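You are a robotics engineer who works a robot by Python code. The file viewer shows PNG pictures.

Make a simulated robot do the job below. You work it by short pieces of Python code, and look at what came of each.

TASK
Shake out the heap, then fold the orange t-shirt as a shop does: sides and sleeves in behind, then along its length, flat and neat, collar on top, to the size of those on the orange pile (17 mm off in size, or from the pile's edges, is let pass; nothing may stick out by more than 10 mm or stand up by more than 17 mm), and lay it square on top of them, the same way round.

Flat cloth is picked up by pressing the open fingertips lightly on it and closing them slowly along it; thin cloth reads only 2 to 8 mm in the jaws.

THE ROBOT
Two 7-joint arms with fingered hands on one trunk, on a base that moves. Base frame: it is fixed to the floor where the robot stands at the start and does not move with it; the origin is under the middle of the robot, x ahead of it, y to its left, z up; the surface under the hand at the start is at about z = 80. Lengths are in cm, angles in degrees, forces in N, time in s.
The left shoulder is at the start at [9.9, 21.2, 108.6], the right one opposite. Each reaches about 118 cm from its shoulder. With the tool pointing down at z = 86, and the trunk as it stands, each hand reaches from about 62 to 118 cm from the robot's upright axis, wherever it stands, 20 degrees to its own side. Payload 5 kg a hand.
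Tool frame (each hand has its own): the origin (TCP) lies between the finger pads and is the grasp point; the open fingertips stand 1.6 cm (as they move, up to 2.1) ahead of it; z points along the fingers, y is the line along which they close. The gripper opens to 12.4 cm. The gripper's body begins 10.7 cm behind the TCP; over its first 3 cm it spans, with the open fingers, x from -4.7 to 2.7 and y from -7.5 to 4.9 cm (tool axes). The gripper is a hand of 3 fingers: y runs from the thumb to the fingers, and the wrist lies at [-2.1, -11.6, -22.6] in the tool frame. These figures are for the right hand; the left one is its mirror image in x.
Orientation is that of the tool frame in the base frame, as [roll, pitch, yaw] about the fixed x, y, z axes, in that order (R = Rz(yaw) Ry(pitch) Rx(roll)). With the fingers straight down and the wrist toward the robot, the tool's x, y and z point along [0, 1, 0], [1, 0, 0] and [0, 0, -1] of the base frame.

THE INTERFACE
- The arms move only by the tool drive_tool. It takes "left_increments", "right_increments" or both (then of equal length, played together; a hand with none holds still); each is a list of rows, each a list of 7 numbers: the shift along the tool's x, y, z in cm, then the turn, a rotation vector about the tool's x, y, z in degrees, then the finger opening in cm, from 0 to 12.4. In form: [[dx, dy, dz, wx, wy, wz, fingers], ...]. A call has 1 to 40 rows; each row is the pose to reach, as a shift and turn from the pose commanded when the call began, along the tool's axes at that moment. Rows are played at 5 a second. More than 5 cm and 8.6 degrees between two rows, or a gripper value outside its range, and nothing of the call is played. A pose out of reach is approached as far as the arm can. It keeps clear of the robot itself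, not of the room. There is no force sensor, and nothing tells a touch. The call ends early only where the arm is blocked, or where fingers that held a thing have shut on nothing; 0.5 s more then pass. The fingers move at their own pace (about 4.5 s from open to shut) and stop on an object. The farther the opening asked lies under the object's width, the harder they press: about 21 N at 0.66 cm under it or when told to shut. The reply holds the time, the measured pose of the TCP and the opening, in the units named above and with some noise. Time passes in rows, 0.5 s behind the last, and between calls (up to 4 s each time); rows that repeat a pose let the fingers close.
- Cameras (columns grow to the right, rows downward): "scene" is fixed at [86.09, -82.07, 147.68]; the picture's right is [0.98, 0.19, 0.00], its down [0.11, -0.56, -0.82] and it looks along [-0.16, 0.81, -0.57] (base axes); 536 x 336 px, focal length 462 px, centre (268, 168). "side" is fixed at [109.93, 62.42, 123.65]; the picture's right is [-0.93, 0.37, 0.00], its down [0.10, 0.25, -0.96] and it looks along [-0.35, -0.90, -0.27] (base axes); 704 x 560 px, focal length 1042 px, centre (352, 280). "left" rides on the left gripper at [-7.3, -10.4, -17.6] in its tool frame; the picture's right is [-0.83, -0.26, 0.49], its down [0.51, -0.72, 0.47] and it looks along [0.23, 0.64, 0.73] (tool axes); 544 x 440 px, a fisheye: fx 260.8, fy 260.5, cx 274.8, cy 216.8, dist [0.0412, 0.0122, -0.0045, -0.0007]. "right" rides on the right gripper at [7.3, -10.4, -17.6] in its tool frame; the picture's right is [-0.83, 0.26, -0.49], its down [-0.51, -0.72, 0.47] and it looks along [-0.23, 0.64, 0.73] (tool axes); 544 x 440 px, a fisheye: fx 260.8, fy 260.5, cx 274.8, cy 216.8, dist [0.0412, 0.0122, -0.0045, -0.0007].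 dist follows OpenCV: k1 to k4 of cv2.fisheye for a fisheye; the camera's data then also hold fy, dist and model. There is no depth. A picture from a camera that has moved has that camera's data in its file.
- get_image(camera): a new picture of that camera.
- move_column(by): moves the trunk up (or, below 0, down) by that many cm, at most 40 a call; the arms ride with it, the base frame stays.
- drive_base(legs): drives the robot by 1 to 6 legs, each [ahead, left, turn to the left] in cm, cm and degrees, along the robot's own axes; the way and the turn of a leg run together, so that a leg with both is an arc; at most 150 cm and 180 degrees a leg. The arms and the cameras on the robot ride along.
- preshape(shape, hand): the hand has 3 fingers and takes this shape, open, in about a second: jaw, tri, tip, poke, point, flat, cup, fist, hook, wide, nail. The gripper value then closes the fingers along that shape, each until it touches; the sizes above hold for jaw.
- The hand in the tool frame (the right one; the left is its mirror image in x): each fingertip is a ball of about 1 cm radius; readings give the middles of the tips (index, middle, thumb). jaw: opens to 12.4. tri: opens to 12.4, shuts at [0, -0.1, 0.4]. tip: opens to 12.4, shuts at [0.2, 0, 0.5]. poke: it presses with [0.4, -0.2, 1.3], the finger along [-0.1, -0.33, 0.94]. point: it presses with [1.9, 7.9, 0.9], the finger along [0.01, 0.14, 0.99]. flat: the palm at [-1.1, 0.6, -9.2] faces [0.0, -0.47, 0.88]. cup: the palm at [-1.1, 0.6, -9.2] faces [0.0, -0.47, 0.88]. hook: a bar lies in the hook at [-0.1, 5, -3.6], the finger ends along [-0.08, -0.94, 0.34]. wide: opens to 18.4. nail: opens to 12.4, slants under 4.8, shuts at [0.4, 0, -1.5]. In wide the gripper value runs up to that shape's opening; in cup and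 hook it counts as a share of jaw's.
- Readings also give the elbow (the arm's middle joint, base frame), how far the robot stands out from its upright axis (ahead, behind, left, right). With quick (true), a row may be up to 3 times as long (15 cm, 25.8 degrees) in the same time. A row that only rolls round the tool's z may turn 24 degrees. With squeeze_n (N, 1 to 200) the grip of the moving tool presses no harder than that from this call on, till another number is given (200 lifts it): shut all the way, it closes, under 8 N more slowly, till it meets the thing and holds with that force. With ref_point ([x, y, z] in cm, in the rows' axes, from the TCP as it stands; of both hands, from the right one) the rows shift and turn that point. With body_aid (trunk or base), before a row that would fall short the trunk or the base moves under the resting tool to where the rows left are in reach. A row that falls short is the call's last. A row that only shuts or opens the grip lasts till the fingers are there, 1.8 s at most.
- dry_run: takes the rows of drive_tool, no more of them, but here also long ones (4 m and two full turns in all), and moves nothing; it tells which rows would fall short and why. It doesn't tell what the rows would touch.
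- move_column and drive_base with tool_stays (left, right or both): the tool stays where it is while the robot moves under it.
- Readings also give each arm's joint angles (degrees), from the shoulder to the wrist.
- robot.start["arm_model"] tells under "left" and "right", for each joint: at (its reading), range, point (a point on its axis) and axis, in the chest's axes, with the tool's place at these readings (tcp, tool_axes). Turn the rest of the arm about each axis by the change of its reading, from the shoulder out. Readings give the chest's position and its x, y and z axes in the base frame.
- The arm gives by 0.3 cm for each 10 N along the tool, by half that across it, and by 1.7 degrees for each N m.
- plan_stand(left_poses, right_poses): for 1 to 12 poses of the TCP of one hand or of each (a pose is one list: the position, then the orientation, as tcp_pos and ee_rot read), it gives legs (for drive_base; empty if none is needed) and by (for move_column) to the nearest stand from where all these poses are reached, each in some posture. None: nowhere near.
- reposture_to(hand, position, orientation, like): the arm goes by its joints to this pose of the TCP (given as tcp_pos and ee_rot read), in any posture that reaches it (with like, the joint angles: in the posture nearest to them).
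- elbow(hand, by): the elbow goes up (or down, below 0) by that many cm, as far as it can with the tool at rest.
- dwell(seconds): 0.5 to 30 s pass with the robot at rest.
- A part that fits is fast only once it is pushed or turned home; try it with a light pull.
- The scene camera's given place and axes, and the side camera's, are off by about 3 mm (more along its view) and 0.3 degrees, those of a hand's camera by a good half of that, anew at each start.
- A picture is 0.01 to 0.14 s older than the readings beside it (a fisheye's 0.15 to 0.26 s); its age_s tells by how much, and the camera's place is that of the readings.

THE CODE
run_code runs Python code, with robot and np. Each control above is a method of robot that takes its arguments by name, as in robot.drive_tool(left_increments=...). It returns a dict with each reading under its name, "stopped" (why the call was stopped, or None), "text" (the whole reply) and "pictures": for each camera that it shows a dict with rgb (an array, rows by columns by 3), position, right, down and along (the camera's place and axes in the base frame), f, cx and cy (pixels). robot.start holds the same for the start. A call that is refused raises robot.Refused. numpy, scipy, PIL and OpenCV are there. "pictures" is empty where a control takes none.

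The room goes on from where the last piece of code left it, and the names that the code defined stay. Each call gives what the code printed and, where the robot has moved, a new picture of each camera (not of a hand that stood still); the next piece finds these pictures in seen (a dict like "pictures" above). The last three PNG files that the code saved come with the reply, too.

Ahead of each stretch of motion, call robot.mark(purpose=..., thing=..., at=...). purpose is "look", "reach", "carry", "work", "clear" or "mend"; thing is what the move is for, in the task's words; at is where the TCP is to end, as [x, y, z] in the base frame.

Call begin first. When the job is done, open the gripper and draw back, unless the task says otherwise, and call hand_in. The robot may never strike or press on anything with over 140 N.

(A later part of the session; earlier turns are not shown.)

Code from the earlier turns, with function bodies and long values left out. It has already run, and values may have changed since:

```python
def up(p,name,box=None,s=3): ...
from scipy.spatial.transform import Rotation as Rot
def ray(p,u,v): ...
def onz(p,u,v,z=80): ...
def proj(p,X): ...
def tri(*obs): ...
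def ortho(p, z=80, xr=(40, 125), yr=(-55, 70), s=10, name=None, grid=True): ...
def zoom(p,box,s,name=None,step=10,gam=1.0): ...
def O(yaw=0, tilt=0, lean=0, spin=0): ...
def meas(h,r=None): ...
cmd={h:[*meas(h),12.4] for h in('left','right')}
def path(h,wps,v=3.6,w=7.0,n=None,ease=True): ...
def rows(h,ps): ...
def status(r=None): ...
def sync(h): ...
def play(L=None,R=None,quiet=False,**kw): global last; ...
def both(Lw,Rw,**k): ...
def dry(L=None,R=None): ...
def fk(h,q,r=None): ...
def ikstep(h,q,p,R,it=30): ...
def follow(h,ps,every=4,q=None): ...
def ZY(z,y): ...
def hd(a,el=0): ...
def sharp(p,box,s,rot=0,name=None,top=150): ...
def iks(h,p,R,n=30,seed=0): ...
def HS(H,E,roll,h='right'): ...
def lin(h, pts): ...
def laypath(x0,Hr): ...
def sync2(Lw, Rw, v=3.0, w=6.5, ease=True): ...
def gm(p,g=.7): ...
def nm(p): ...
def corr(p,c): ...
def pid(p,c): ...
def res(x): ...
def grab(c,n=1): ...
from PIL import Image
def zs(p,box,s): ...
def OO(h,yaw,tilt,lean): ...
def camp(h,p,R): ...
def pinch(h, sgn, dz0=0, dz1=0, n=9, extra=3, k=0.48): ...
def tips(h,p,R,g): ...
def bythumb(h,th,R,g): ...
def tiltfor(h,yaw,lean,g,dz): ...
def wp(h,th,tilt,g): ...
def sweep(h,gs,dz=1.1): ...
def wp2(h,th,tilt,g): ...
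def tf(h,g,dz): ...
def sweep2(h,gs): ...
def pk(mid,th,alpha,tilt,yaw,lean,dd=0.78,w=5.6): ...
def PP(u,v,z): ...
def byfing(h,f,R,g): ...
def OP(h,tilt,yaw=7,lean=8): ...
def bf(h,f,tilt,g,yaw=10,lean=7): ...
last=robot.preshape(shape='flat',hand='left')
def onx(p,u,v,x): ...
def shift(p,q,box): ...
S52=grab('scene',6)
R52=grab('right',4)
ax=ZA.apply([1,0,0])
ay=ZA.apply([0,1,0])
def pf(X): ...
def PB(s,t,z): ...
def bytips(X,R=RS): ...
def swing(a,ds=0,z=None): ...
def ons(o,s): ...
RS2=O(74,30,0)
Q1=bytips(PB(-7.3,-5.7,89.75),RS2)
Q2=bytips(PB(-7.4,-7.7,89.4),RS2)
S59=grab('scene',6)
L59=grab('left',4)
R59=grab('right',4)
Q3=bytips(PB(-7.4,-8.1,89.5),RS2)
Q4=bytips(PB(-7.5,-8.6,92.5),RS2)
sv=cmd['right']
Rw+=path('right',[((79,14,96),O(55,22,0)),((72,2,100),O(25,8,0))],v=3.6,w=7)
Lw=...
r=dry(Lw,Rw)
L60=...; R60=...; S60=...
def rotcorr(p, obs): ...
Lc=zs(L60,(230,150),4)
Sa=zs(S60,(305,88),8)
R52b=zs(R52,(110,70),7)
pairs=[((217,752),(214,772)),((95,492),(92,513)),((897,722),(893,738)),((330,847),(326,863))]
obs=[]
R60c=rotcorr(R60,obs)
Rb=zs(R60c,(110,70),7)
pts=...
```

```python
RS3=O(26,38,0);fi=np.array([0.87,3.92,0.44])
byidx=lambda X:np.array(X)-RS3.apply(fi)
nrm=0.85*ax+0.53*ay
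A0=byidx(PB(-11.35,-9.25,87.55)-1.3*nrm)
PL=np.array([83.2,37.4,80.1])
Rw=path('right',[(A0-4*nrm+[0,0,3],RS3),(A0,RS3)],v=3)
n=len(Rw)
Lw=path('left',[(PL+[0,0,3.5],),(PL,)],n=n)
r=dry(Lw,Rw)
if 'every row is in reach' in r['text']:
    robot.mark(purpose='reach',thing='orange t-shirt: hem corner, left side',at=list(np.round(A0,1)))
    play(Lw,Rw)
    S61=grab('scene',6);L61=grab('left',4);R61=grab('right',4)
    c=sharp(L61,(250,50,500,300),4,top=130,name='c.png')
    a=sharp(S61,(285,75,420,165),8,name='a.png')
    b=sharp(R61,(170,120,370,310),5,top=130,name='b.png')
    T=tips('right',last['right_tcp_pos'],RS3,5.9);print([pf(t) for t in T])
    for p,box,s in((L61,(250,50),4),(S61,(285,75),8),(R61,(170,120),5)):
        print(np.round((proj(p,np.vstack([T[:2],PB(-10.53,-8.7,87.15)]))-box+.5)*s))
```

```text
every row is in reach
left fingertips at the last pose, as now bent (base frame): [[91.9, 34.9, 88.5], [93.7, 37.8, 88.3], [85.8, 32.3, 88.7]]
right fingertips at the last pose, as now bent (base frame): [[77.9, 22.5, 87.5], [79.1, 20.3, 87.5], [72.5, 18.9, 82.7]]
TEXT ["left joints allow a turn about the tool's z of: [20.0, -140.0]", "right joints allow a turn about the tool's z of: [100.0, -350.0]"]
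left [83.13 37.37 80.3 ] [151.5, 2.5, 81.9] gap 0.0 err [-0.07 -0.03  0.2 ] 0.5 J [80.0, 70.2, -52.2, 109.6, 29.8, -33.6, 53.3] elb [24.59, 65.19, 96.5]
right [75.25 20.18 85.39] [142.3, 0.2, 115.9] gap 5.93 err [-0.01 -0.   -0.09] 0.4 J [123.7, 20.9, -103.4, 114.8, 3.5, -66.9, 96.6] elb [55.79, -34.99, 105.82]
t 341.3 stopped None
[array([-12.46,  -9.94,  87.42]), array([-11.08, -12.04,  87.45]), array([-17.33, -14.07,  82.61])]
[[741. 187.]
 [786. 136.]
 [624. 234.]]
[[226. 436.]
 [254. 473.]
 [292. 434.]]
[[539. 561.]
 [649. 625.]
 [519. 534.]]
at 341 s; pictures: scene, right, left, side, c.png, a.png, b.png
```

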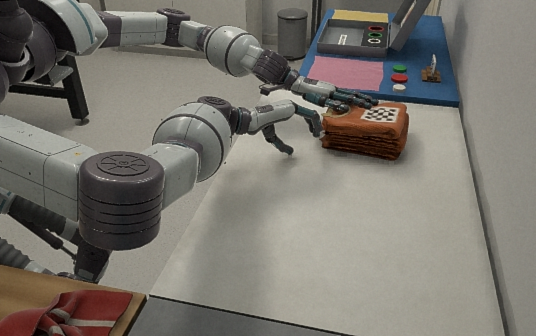

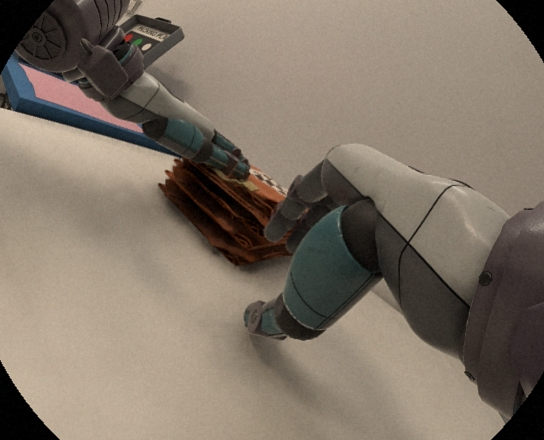

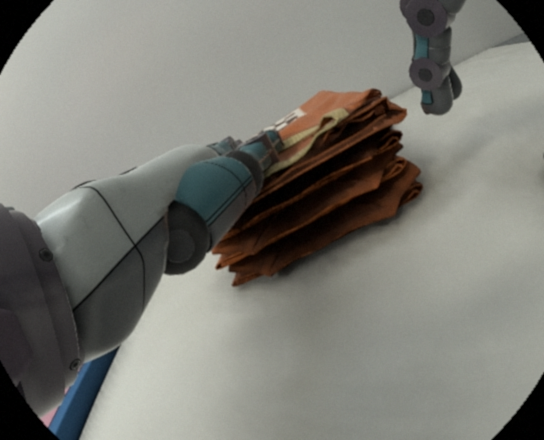

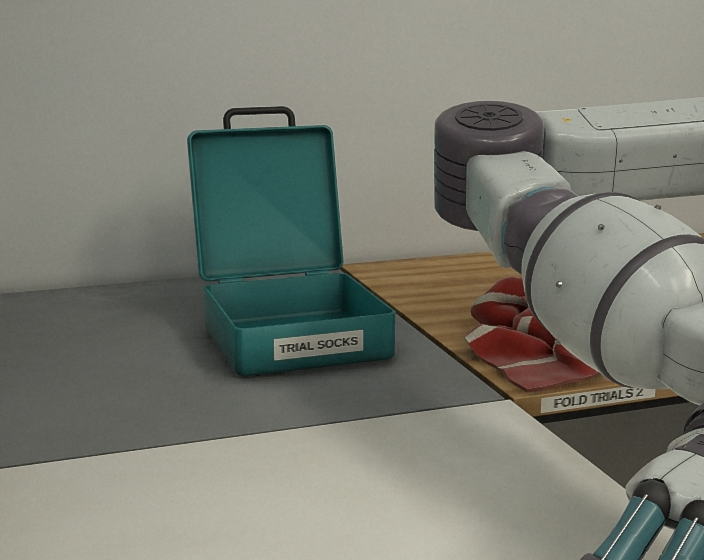

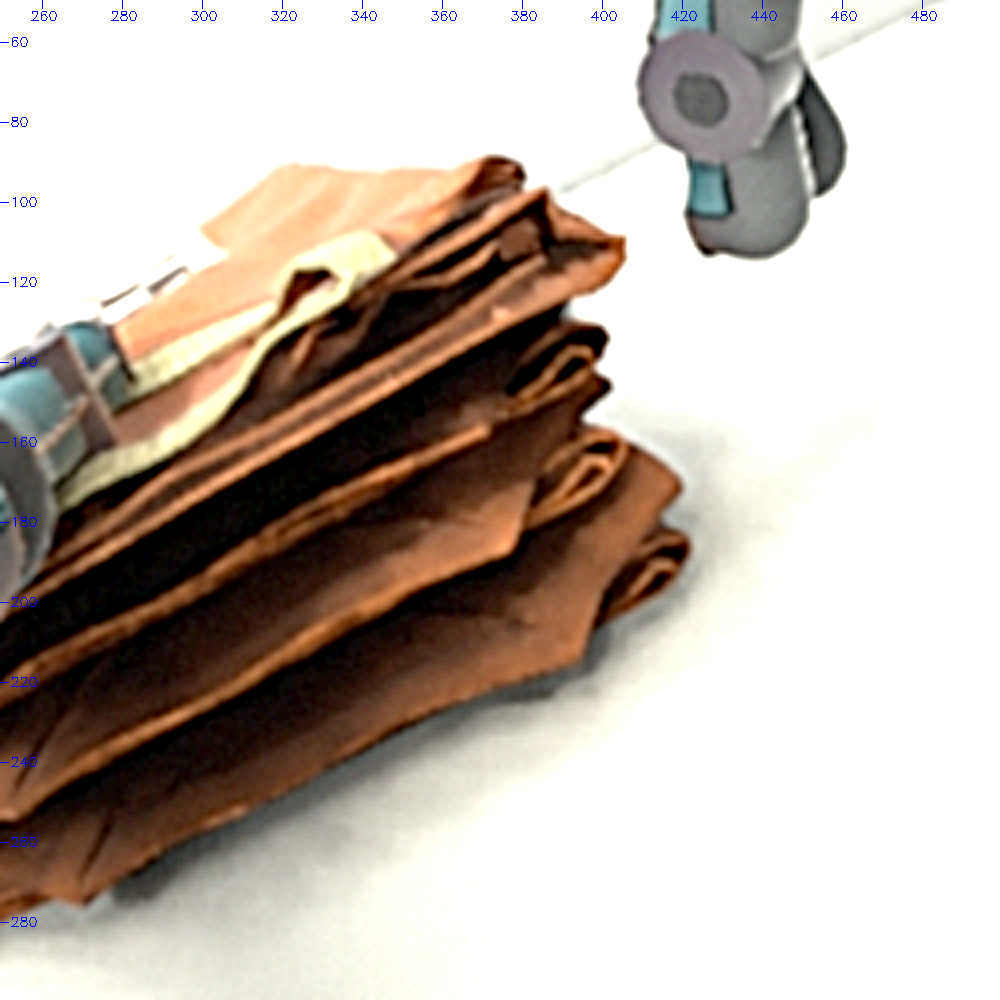

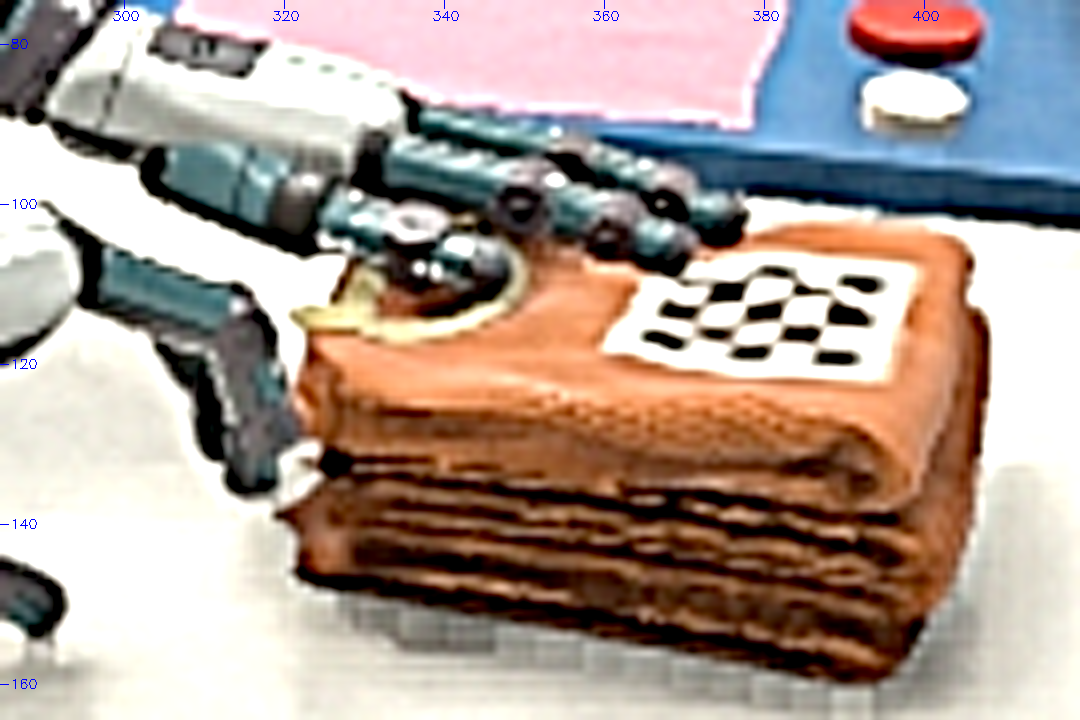

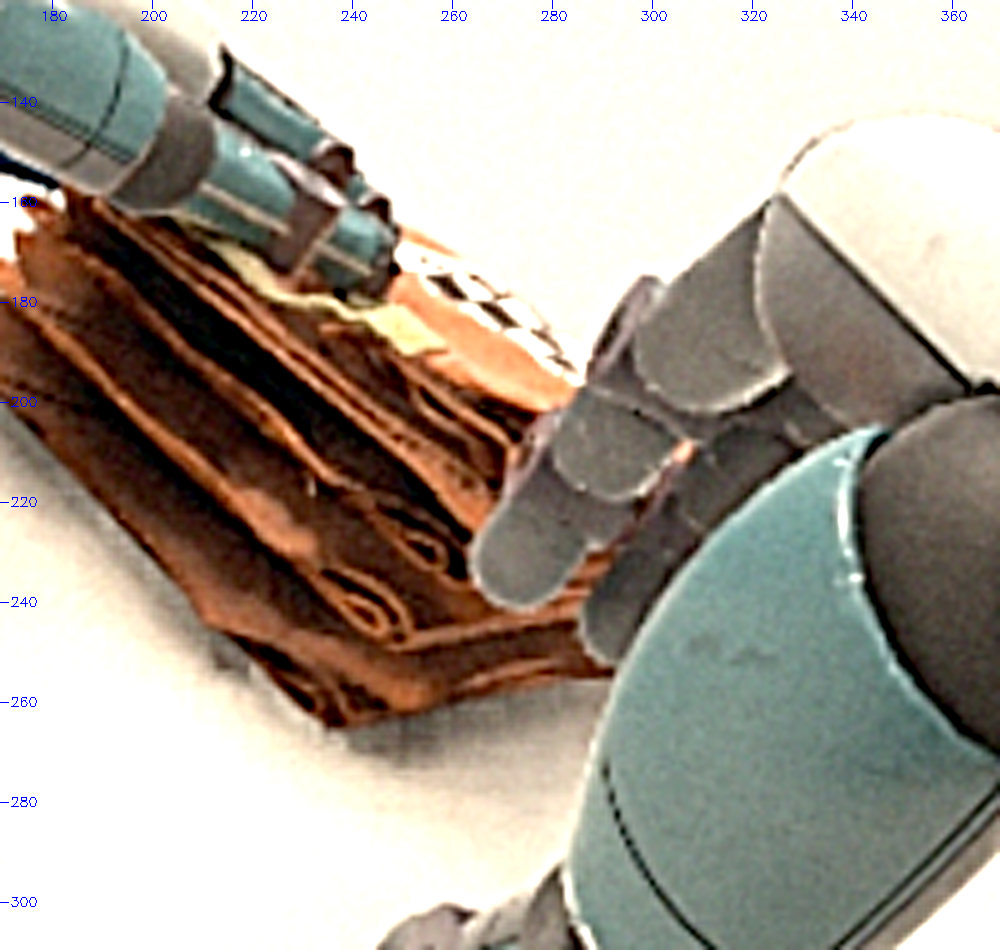

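```python
A1=A0+2.15*nrm+[0,0,.05]
robot.mark(purpose='work',thing='orange t-shirt: tuck the hem corner in',at=list(np.round(A0+2.9*nrm,1)))
play(None,lin('right',[(A1,None,None,4)]))
S62=grab('scene',6);L62=grab('left',4)
c=np.vstack([sharp(L61,(290,60,470,170),6,top=130),sharp(L62,(290,60,470,170),6,top=130)]);Image.fromarray(c).save('c.png')
a=sharp(S62,(285,75,420,165),8,name='a.png')
for n,box in dict(pile_near=(326,139,350,152),pile_far=(385,145,408,165),fold=(385,122,402,140),print_=(365,116,398,124)).items():
    print(n,shift(S61,S62,box))
```

```text
TEXT ["right joints allow a turn about the tool's z of: [100.0, -350.0]"]
left [83.16 37.37 80.35] [151.4, 2.5, 81.9] gap 11.89 err [-0.04 -0.03  0.25] 0.6 J [80.0, 70.2, -52.2, 109.6, 29.7, -33.6, 53.4] elb [24.59, 65.19, 96.5]
right [77.16 21.11 85.54] [142.2, 0.1, 115.9] gap 5.93 err [-0.05  0.    0.01] 0.2 J [124.2, 19.7, -103.5, 111.6, 4.2, -64.8, 96.7] elb [56.09, -34.01, 106.2]
t 342.6 stopped None
pile_near (array([-0.01,  0.02], dtype=float32), 0.993)
pile_far (array([ 0.03, -0.02], dtype=float32), 0.999)
fold (array([ 0.05, -0.02], dtype=float32), 0.998)
print_ (array([-0.1,  0. ], dtype=float32), 0.993)
at 343 s; pictures: scene, right, left, side, c.png, a.png
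```

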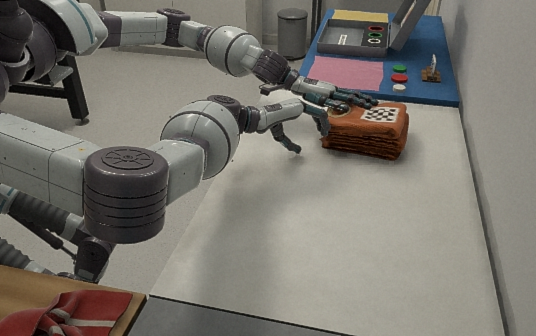

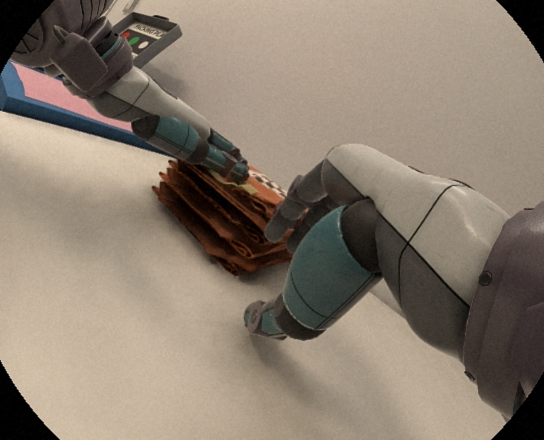

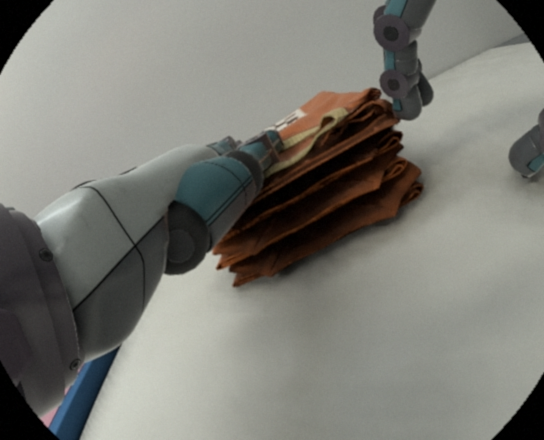

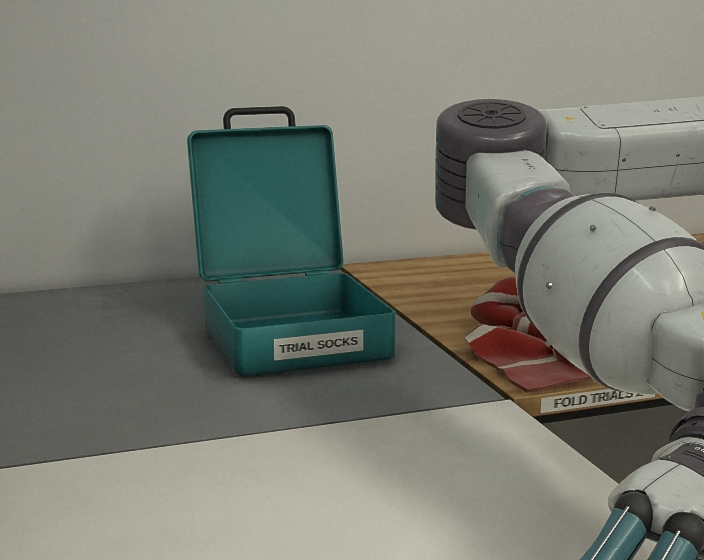

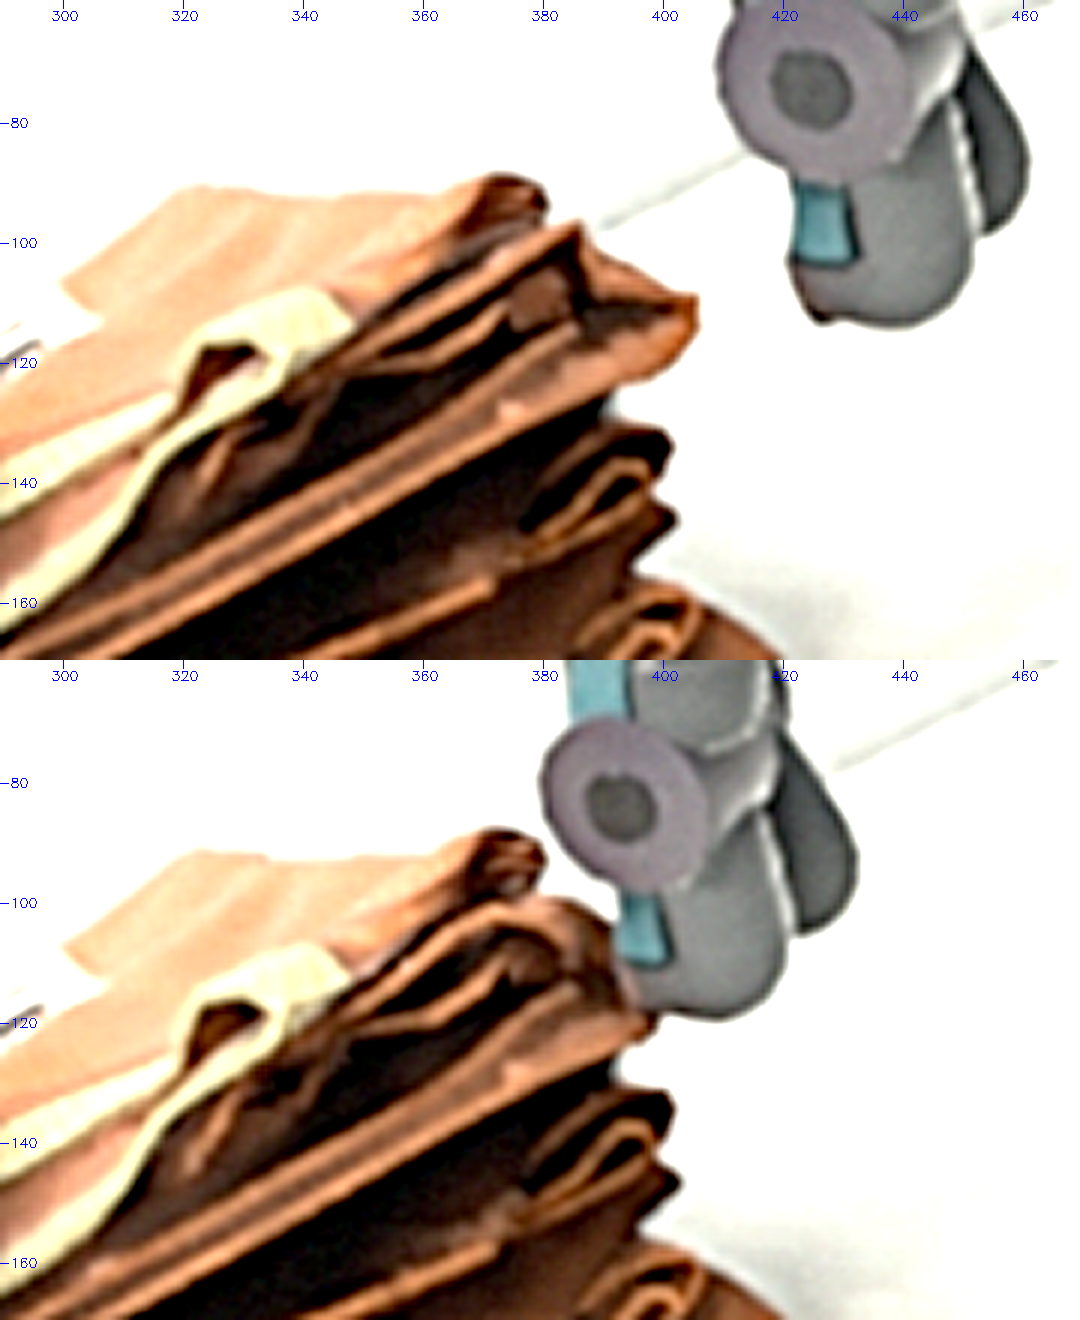

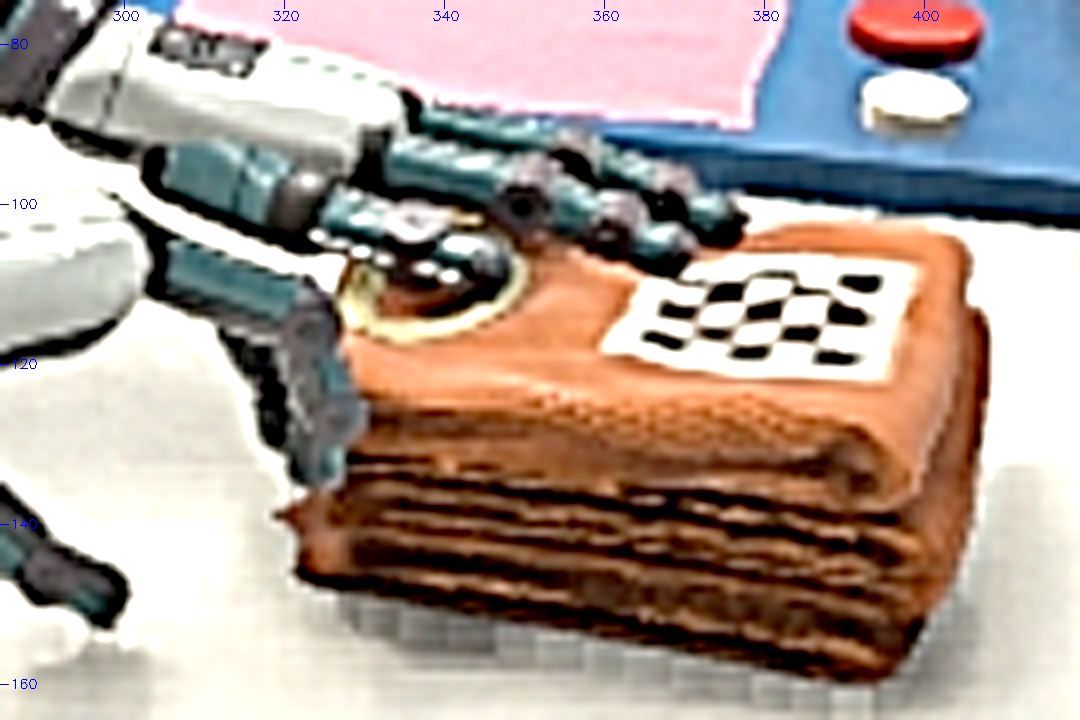

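```python
A2=A1+0.85*ax+0.35*ay
play(None,lin('right',[(A2,None,None,3)]))
S63=grab('scene',6);L63=grab('left',4)
robot.mark(purpose='clear',thing='orange t-shirt: hem corner',at=list(np.round(A0-1.5*nrm+[0,0,2],1)))
play(None,lin('right',[(A1-1.0*nrm+[0,0,.1],None,None,2),(A0-1.5*nrm+[0,0,2],None,None,2)]))
S64=grab('scene',6);L64=grab('left',4);R64=grab('right',4)
c=np.vstack([sharp(x,(290,75,470,150),6,top=130) for x in(L61,L63,L64)]);Image.fromarray(c).save('c.png')
a=np.vstack([sharp(S60,(305,92,420,162),8),sharp(S64,(305,92,420,162),8)]);Image.fromarray(a).save('a.png')
b=sharp(R64,(190,140,330,280),7,top=130,name='b.png')
for n,box in dict(pile_near=(326,139,350,152),pile_far=(385,145,408,165),fold=(385,122,402,140),print_=(365,116,398,124)).items():
    print(n,shift(S61,S64,box))
```

```text
TEXT ["right joints allow a turn about the tool's z of: [100.0, -350.0]"]
left [83.19 37.36 80.38] [151.4, 2.6, 81.9] gap 11.89 err [-0.01 -0.04  0.28] 0.6 J [80.0, 70.2, -52.2, 109.6, 29.7, -33.7, 53.4] elb [24.59, 65.19, 96.5]
right [78.02 21.3  85.61] [142.0, 0.1, 115.9] gap 5.85 err [-0.07 -0.06  0.08] 0.1 J [124.0, 19.4, -103.1, 110.3, 4.1, -63.8, 96.4] elb [56.1, -33.79, 106.0]
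t 343.6 stopped None
TEXT ["right joints allow a turn about the tool's z of: [90.0, -350.0]"]
left [83.19 37.37 80.35] [151.4, 2.6, 81.9] gap 0.0 err [-0.01 -0.03  0.25] 0.6 J [79.9, 70.2, -52.1, 109.6, 29.6, -33.6, 53.5] elb [24.5, 65.2, 96.52]
right [73.91 19.51 87.45] [142.0, 0.1, 115.9] gap 6.0 err [ 0.01 -0.02 -0.03] 0.1 J [125.4, 21.9, -102.9, 117.7, 5.0, -68.5, 96.4] elb [55.62, -35.81, 107.2]
t 344.9 stopped None
pile_near (array([-0.02, -0.  ], dtype=float32), 0.971)
pile_far (array([ 0.65, -0.17], dtype=float32), 0.984)
fold (array([ 0.98, -0.12], dtype=float32), 0.978)
print_ (array([ 0.35, -0.15], dtype=float32), 0.966)
at 345 s; pictures: scene, right, left, side, c.png, a.png, b.png
```

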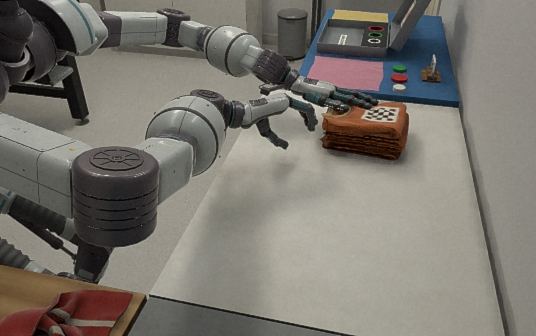

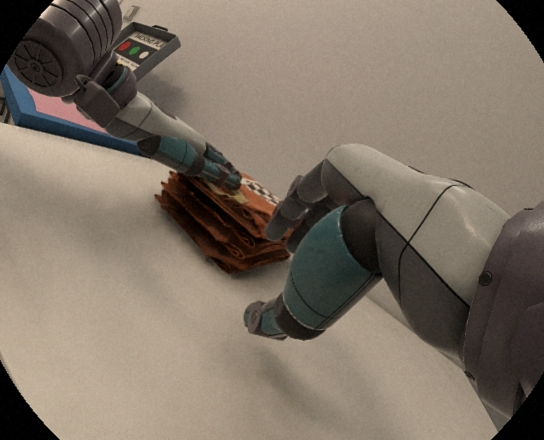

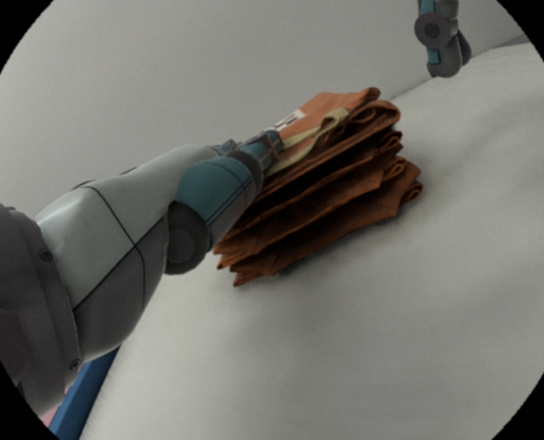

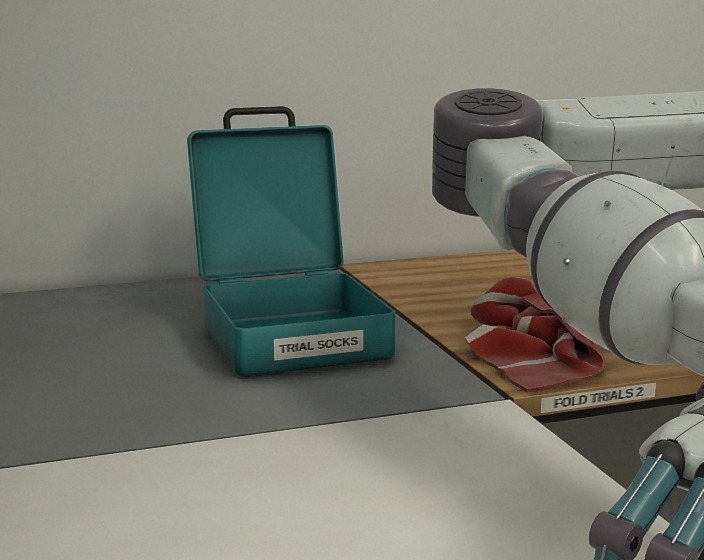

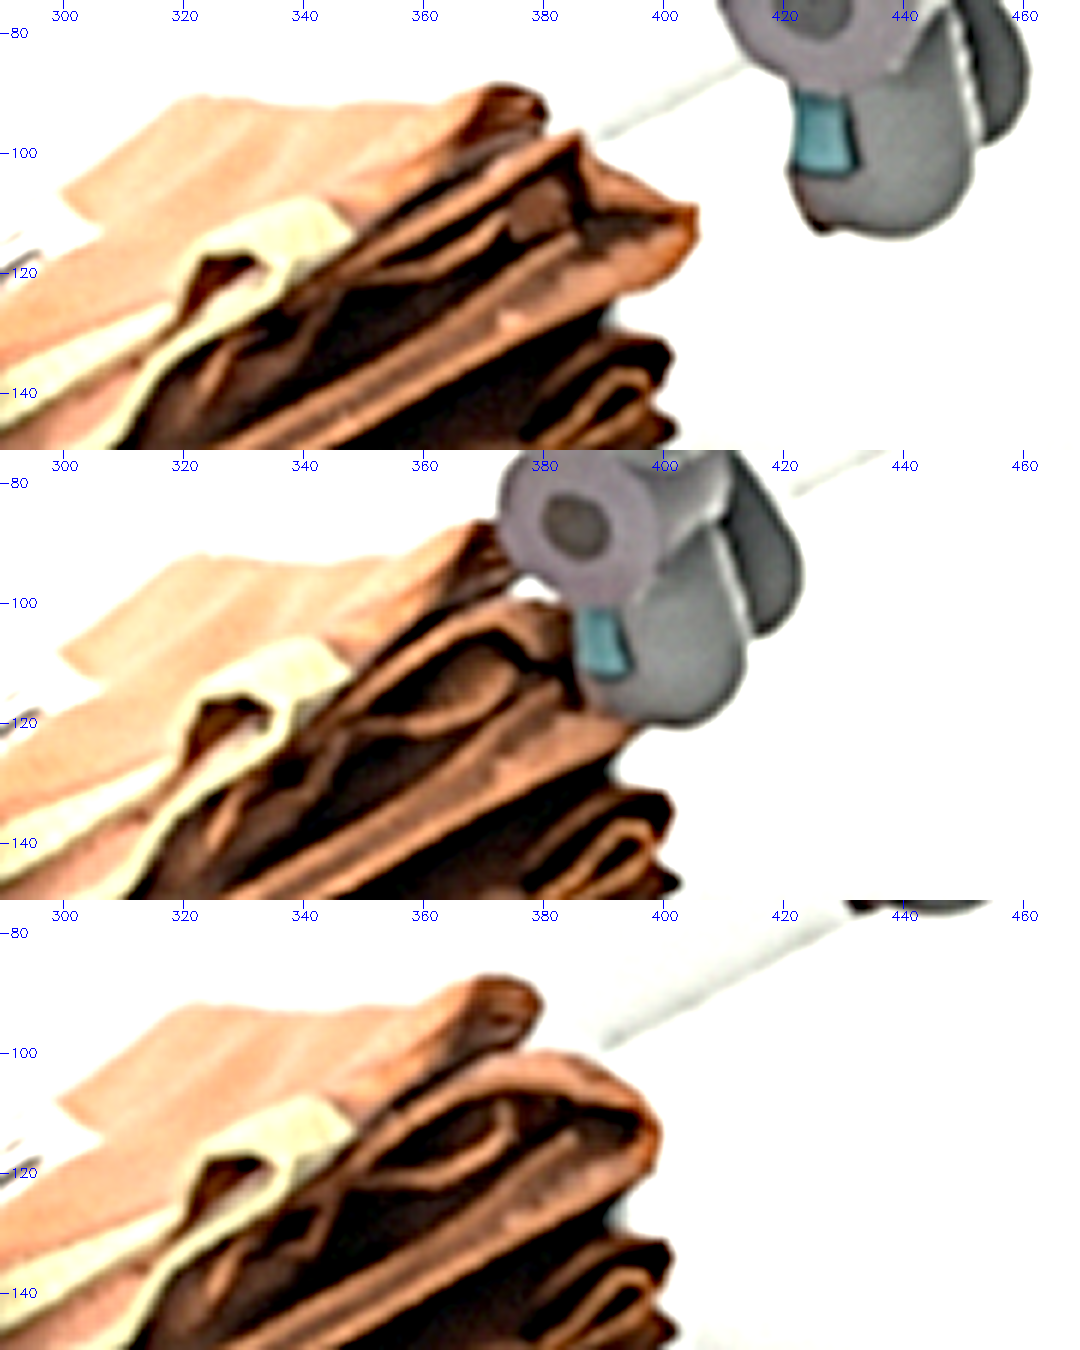

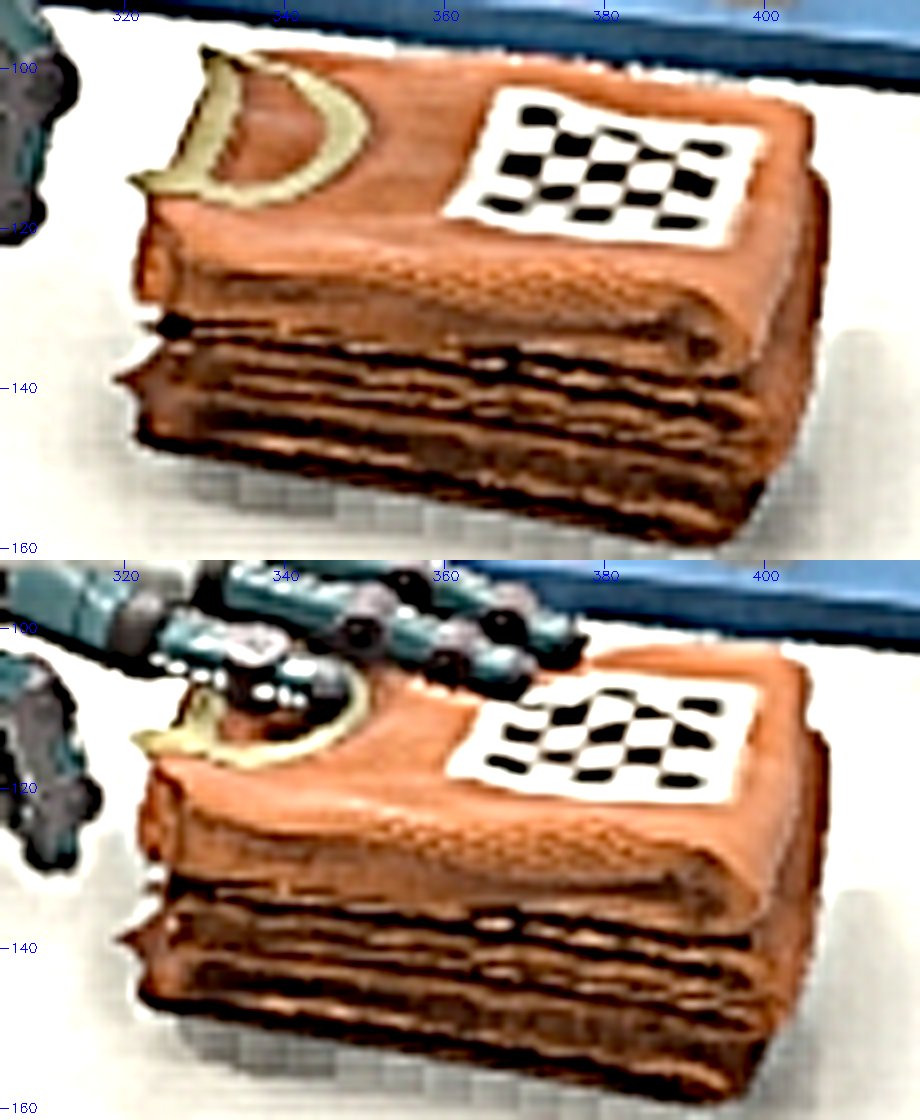

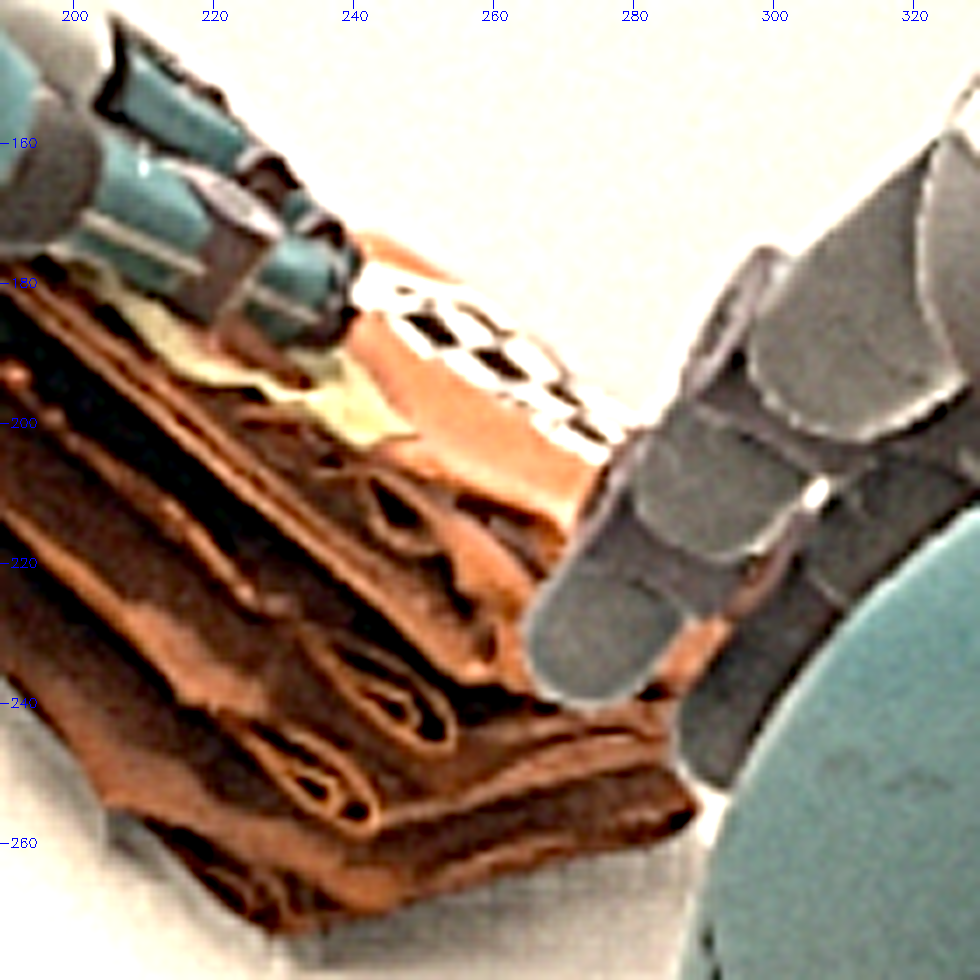

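```python
PR=np.array([89.0,26.0,80.15])
Rw=path('right',[((71,12,93),O(26,26,0),8.5),((70,-2,100),O(22,10,0),12.4)],v=3.6)
Lw=lin('left',[((83.2,37.4,79.8),None,None,1),((83.3,37.3,82),None,None,1),((83.8,36.2,84.6),None,None,1),((85.2,33.5,85.5),None,None,1),((87,30,85.5),None,None,1),((88.4,27.2,84.8),None,None,1),(PR+[0,0,3],None,None,1),(PR+[0,0,1.2],None,None,1),(PR+[0,0,.3],None,None,1),(PR,None,None,1),(PR-[0,0,.25],None,None,2)])
r=dry(Lw,Rw)
if 'every row is in reach' in r['text']:
    robot.mark(purpose='work',thing='orange t-shirt: pat the fold flat',at=list(PR))
    play(Lw,Rw)
    S65=grab('scene',6)
    a=sharp(S65,(295,75,425,170),8,name='a.png')
```

```text
every row is in reach
left fingertips at the last pose, as now bent (base frame): [[97.8, 23.5, 88.2], [99.5, 26.4, 88.1], [91.6, 20.9, 88.5]]
right fingertips at the last pose, as now bent (base frame): [[73.4, 0.4, 100.2], [74.3, -1.9, 100.2], [66.3, -3.5, 99.0]]
TEXT ["left joints allow a turn about the tool's z of: [30.0, -100.0]", "right joints allow a turn about the tool's z of: [120.0, -220.0]"]
left [88.9  25.89 80.28] [151.9, 2.6, 82.0] gap 11.89 err [-0.1  -0.11  0.38] 0.1 J [86.1, 55.3, -54.9, 105.7, 24.5, -44.7, 53.5] elb [33.89, 58.79, 91.11]
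right [ 69.95  -2.02 100.01] [169.7, -0.1, 112.0] gap 11.68 err [-0.05 -0.02  0.01] 0.3 J [147.6, 44.7, -98.7, 124.4, 63.3, -63.5, 67.9] elb [44.1, -52.3, 121.51]
t 347.9 stopped None
at 348 s; pictures: scene, right, left, side, a.png
```

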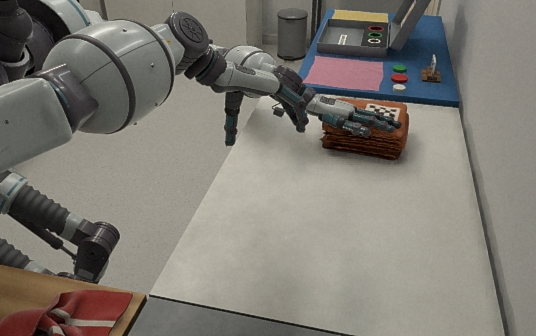

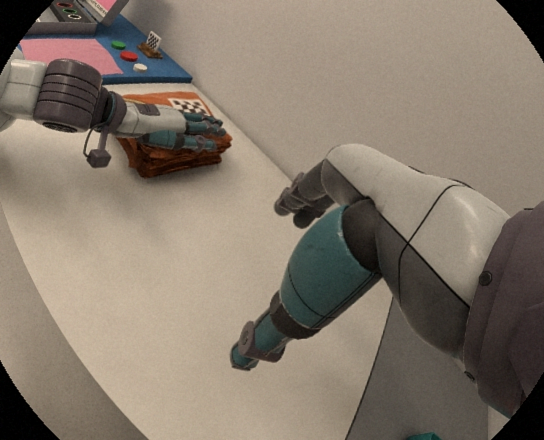

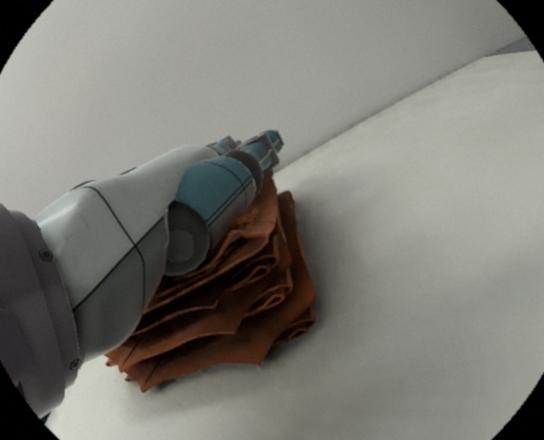

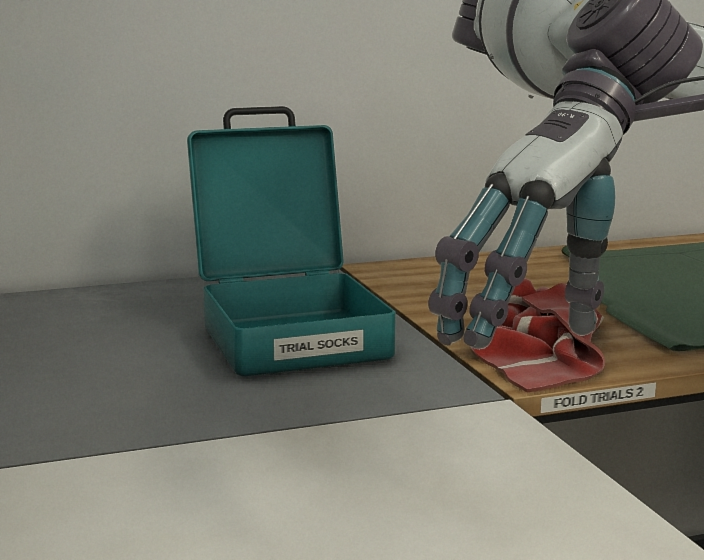

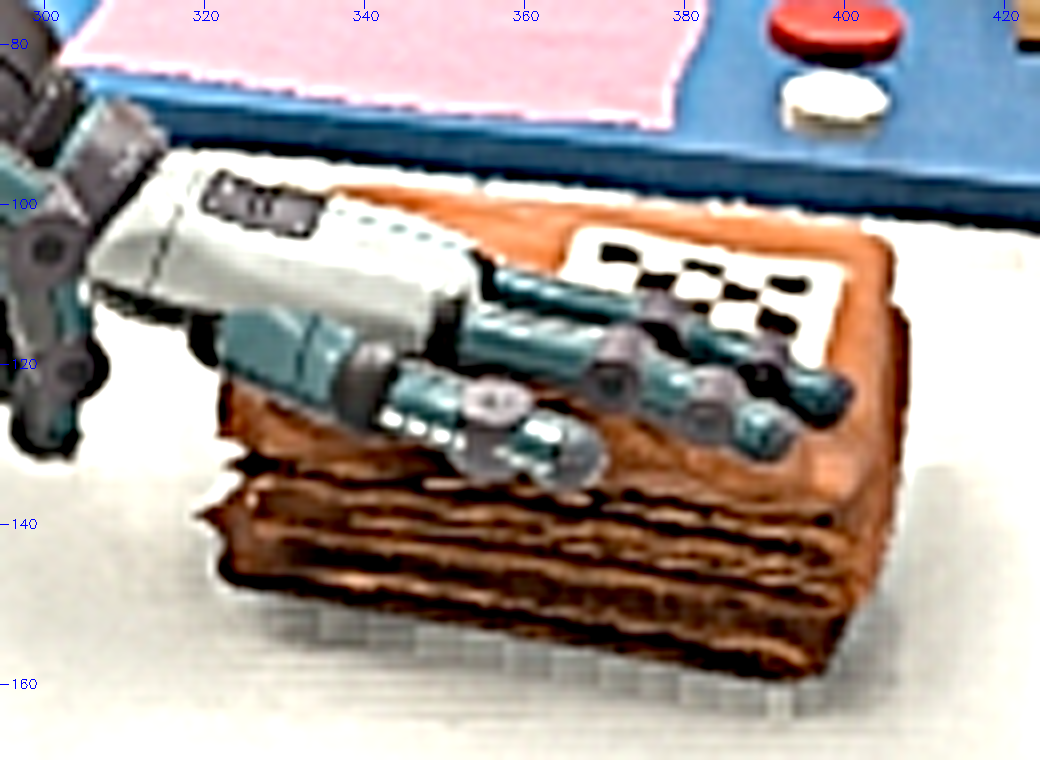

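```python
robot.mark(purpose='clear',thing='orange t-shirt',at=[82,43,100])
play(path('left',[((89,26,84.5),),((87,32,93),),((82,43,100),)],v=3.4))
S66=grab('scene',8);L66=grab('left',5);R66=grab('right',5)
a=sharp(S66,(305,85,425,170),8,name='a.png')
b=sharp(R66,(105,70,255,195),7,name='b.png')
uv=proj(L66,PB(0,0,87));print(uv)
u0,v0=int(uv[0])-85,min(int(uv[1])-75,440-170)
c=sharp(L66,(u0,v0,u0+170,v0+170),6,name='c.png',top=130);print(u0,v0)
```

```text
TEXT ["left joints allow a turn about the tool's z of: [190.0, -140.0]"]
left [ 82.02  42.96 100.1 ] [152.0, 2.6, 81.8] gap 11.89 err [ 0.02 -0.04  0.1 ] 0.3 J [96.8, 76.7, -48.7, 109.5, 60.3, -44.0, 32.7] elb [22.99, 67.1, 103.89]
right [70.   -1.97 99.97] [169.7, -0.1, 112.0] gap 11.7 err [-0.    0.03 -0.03] 0.3 J [147.7, 44.7, -98.7, 124.4, 63.4, -63.5, 67.9] elb [44.1, -52.29, 121.38]
t 352.1 stopped None
[389.25 253.52]
304 178
at 354 s; pictures: scene, left, side, a.png, b.png, c.png
```

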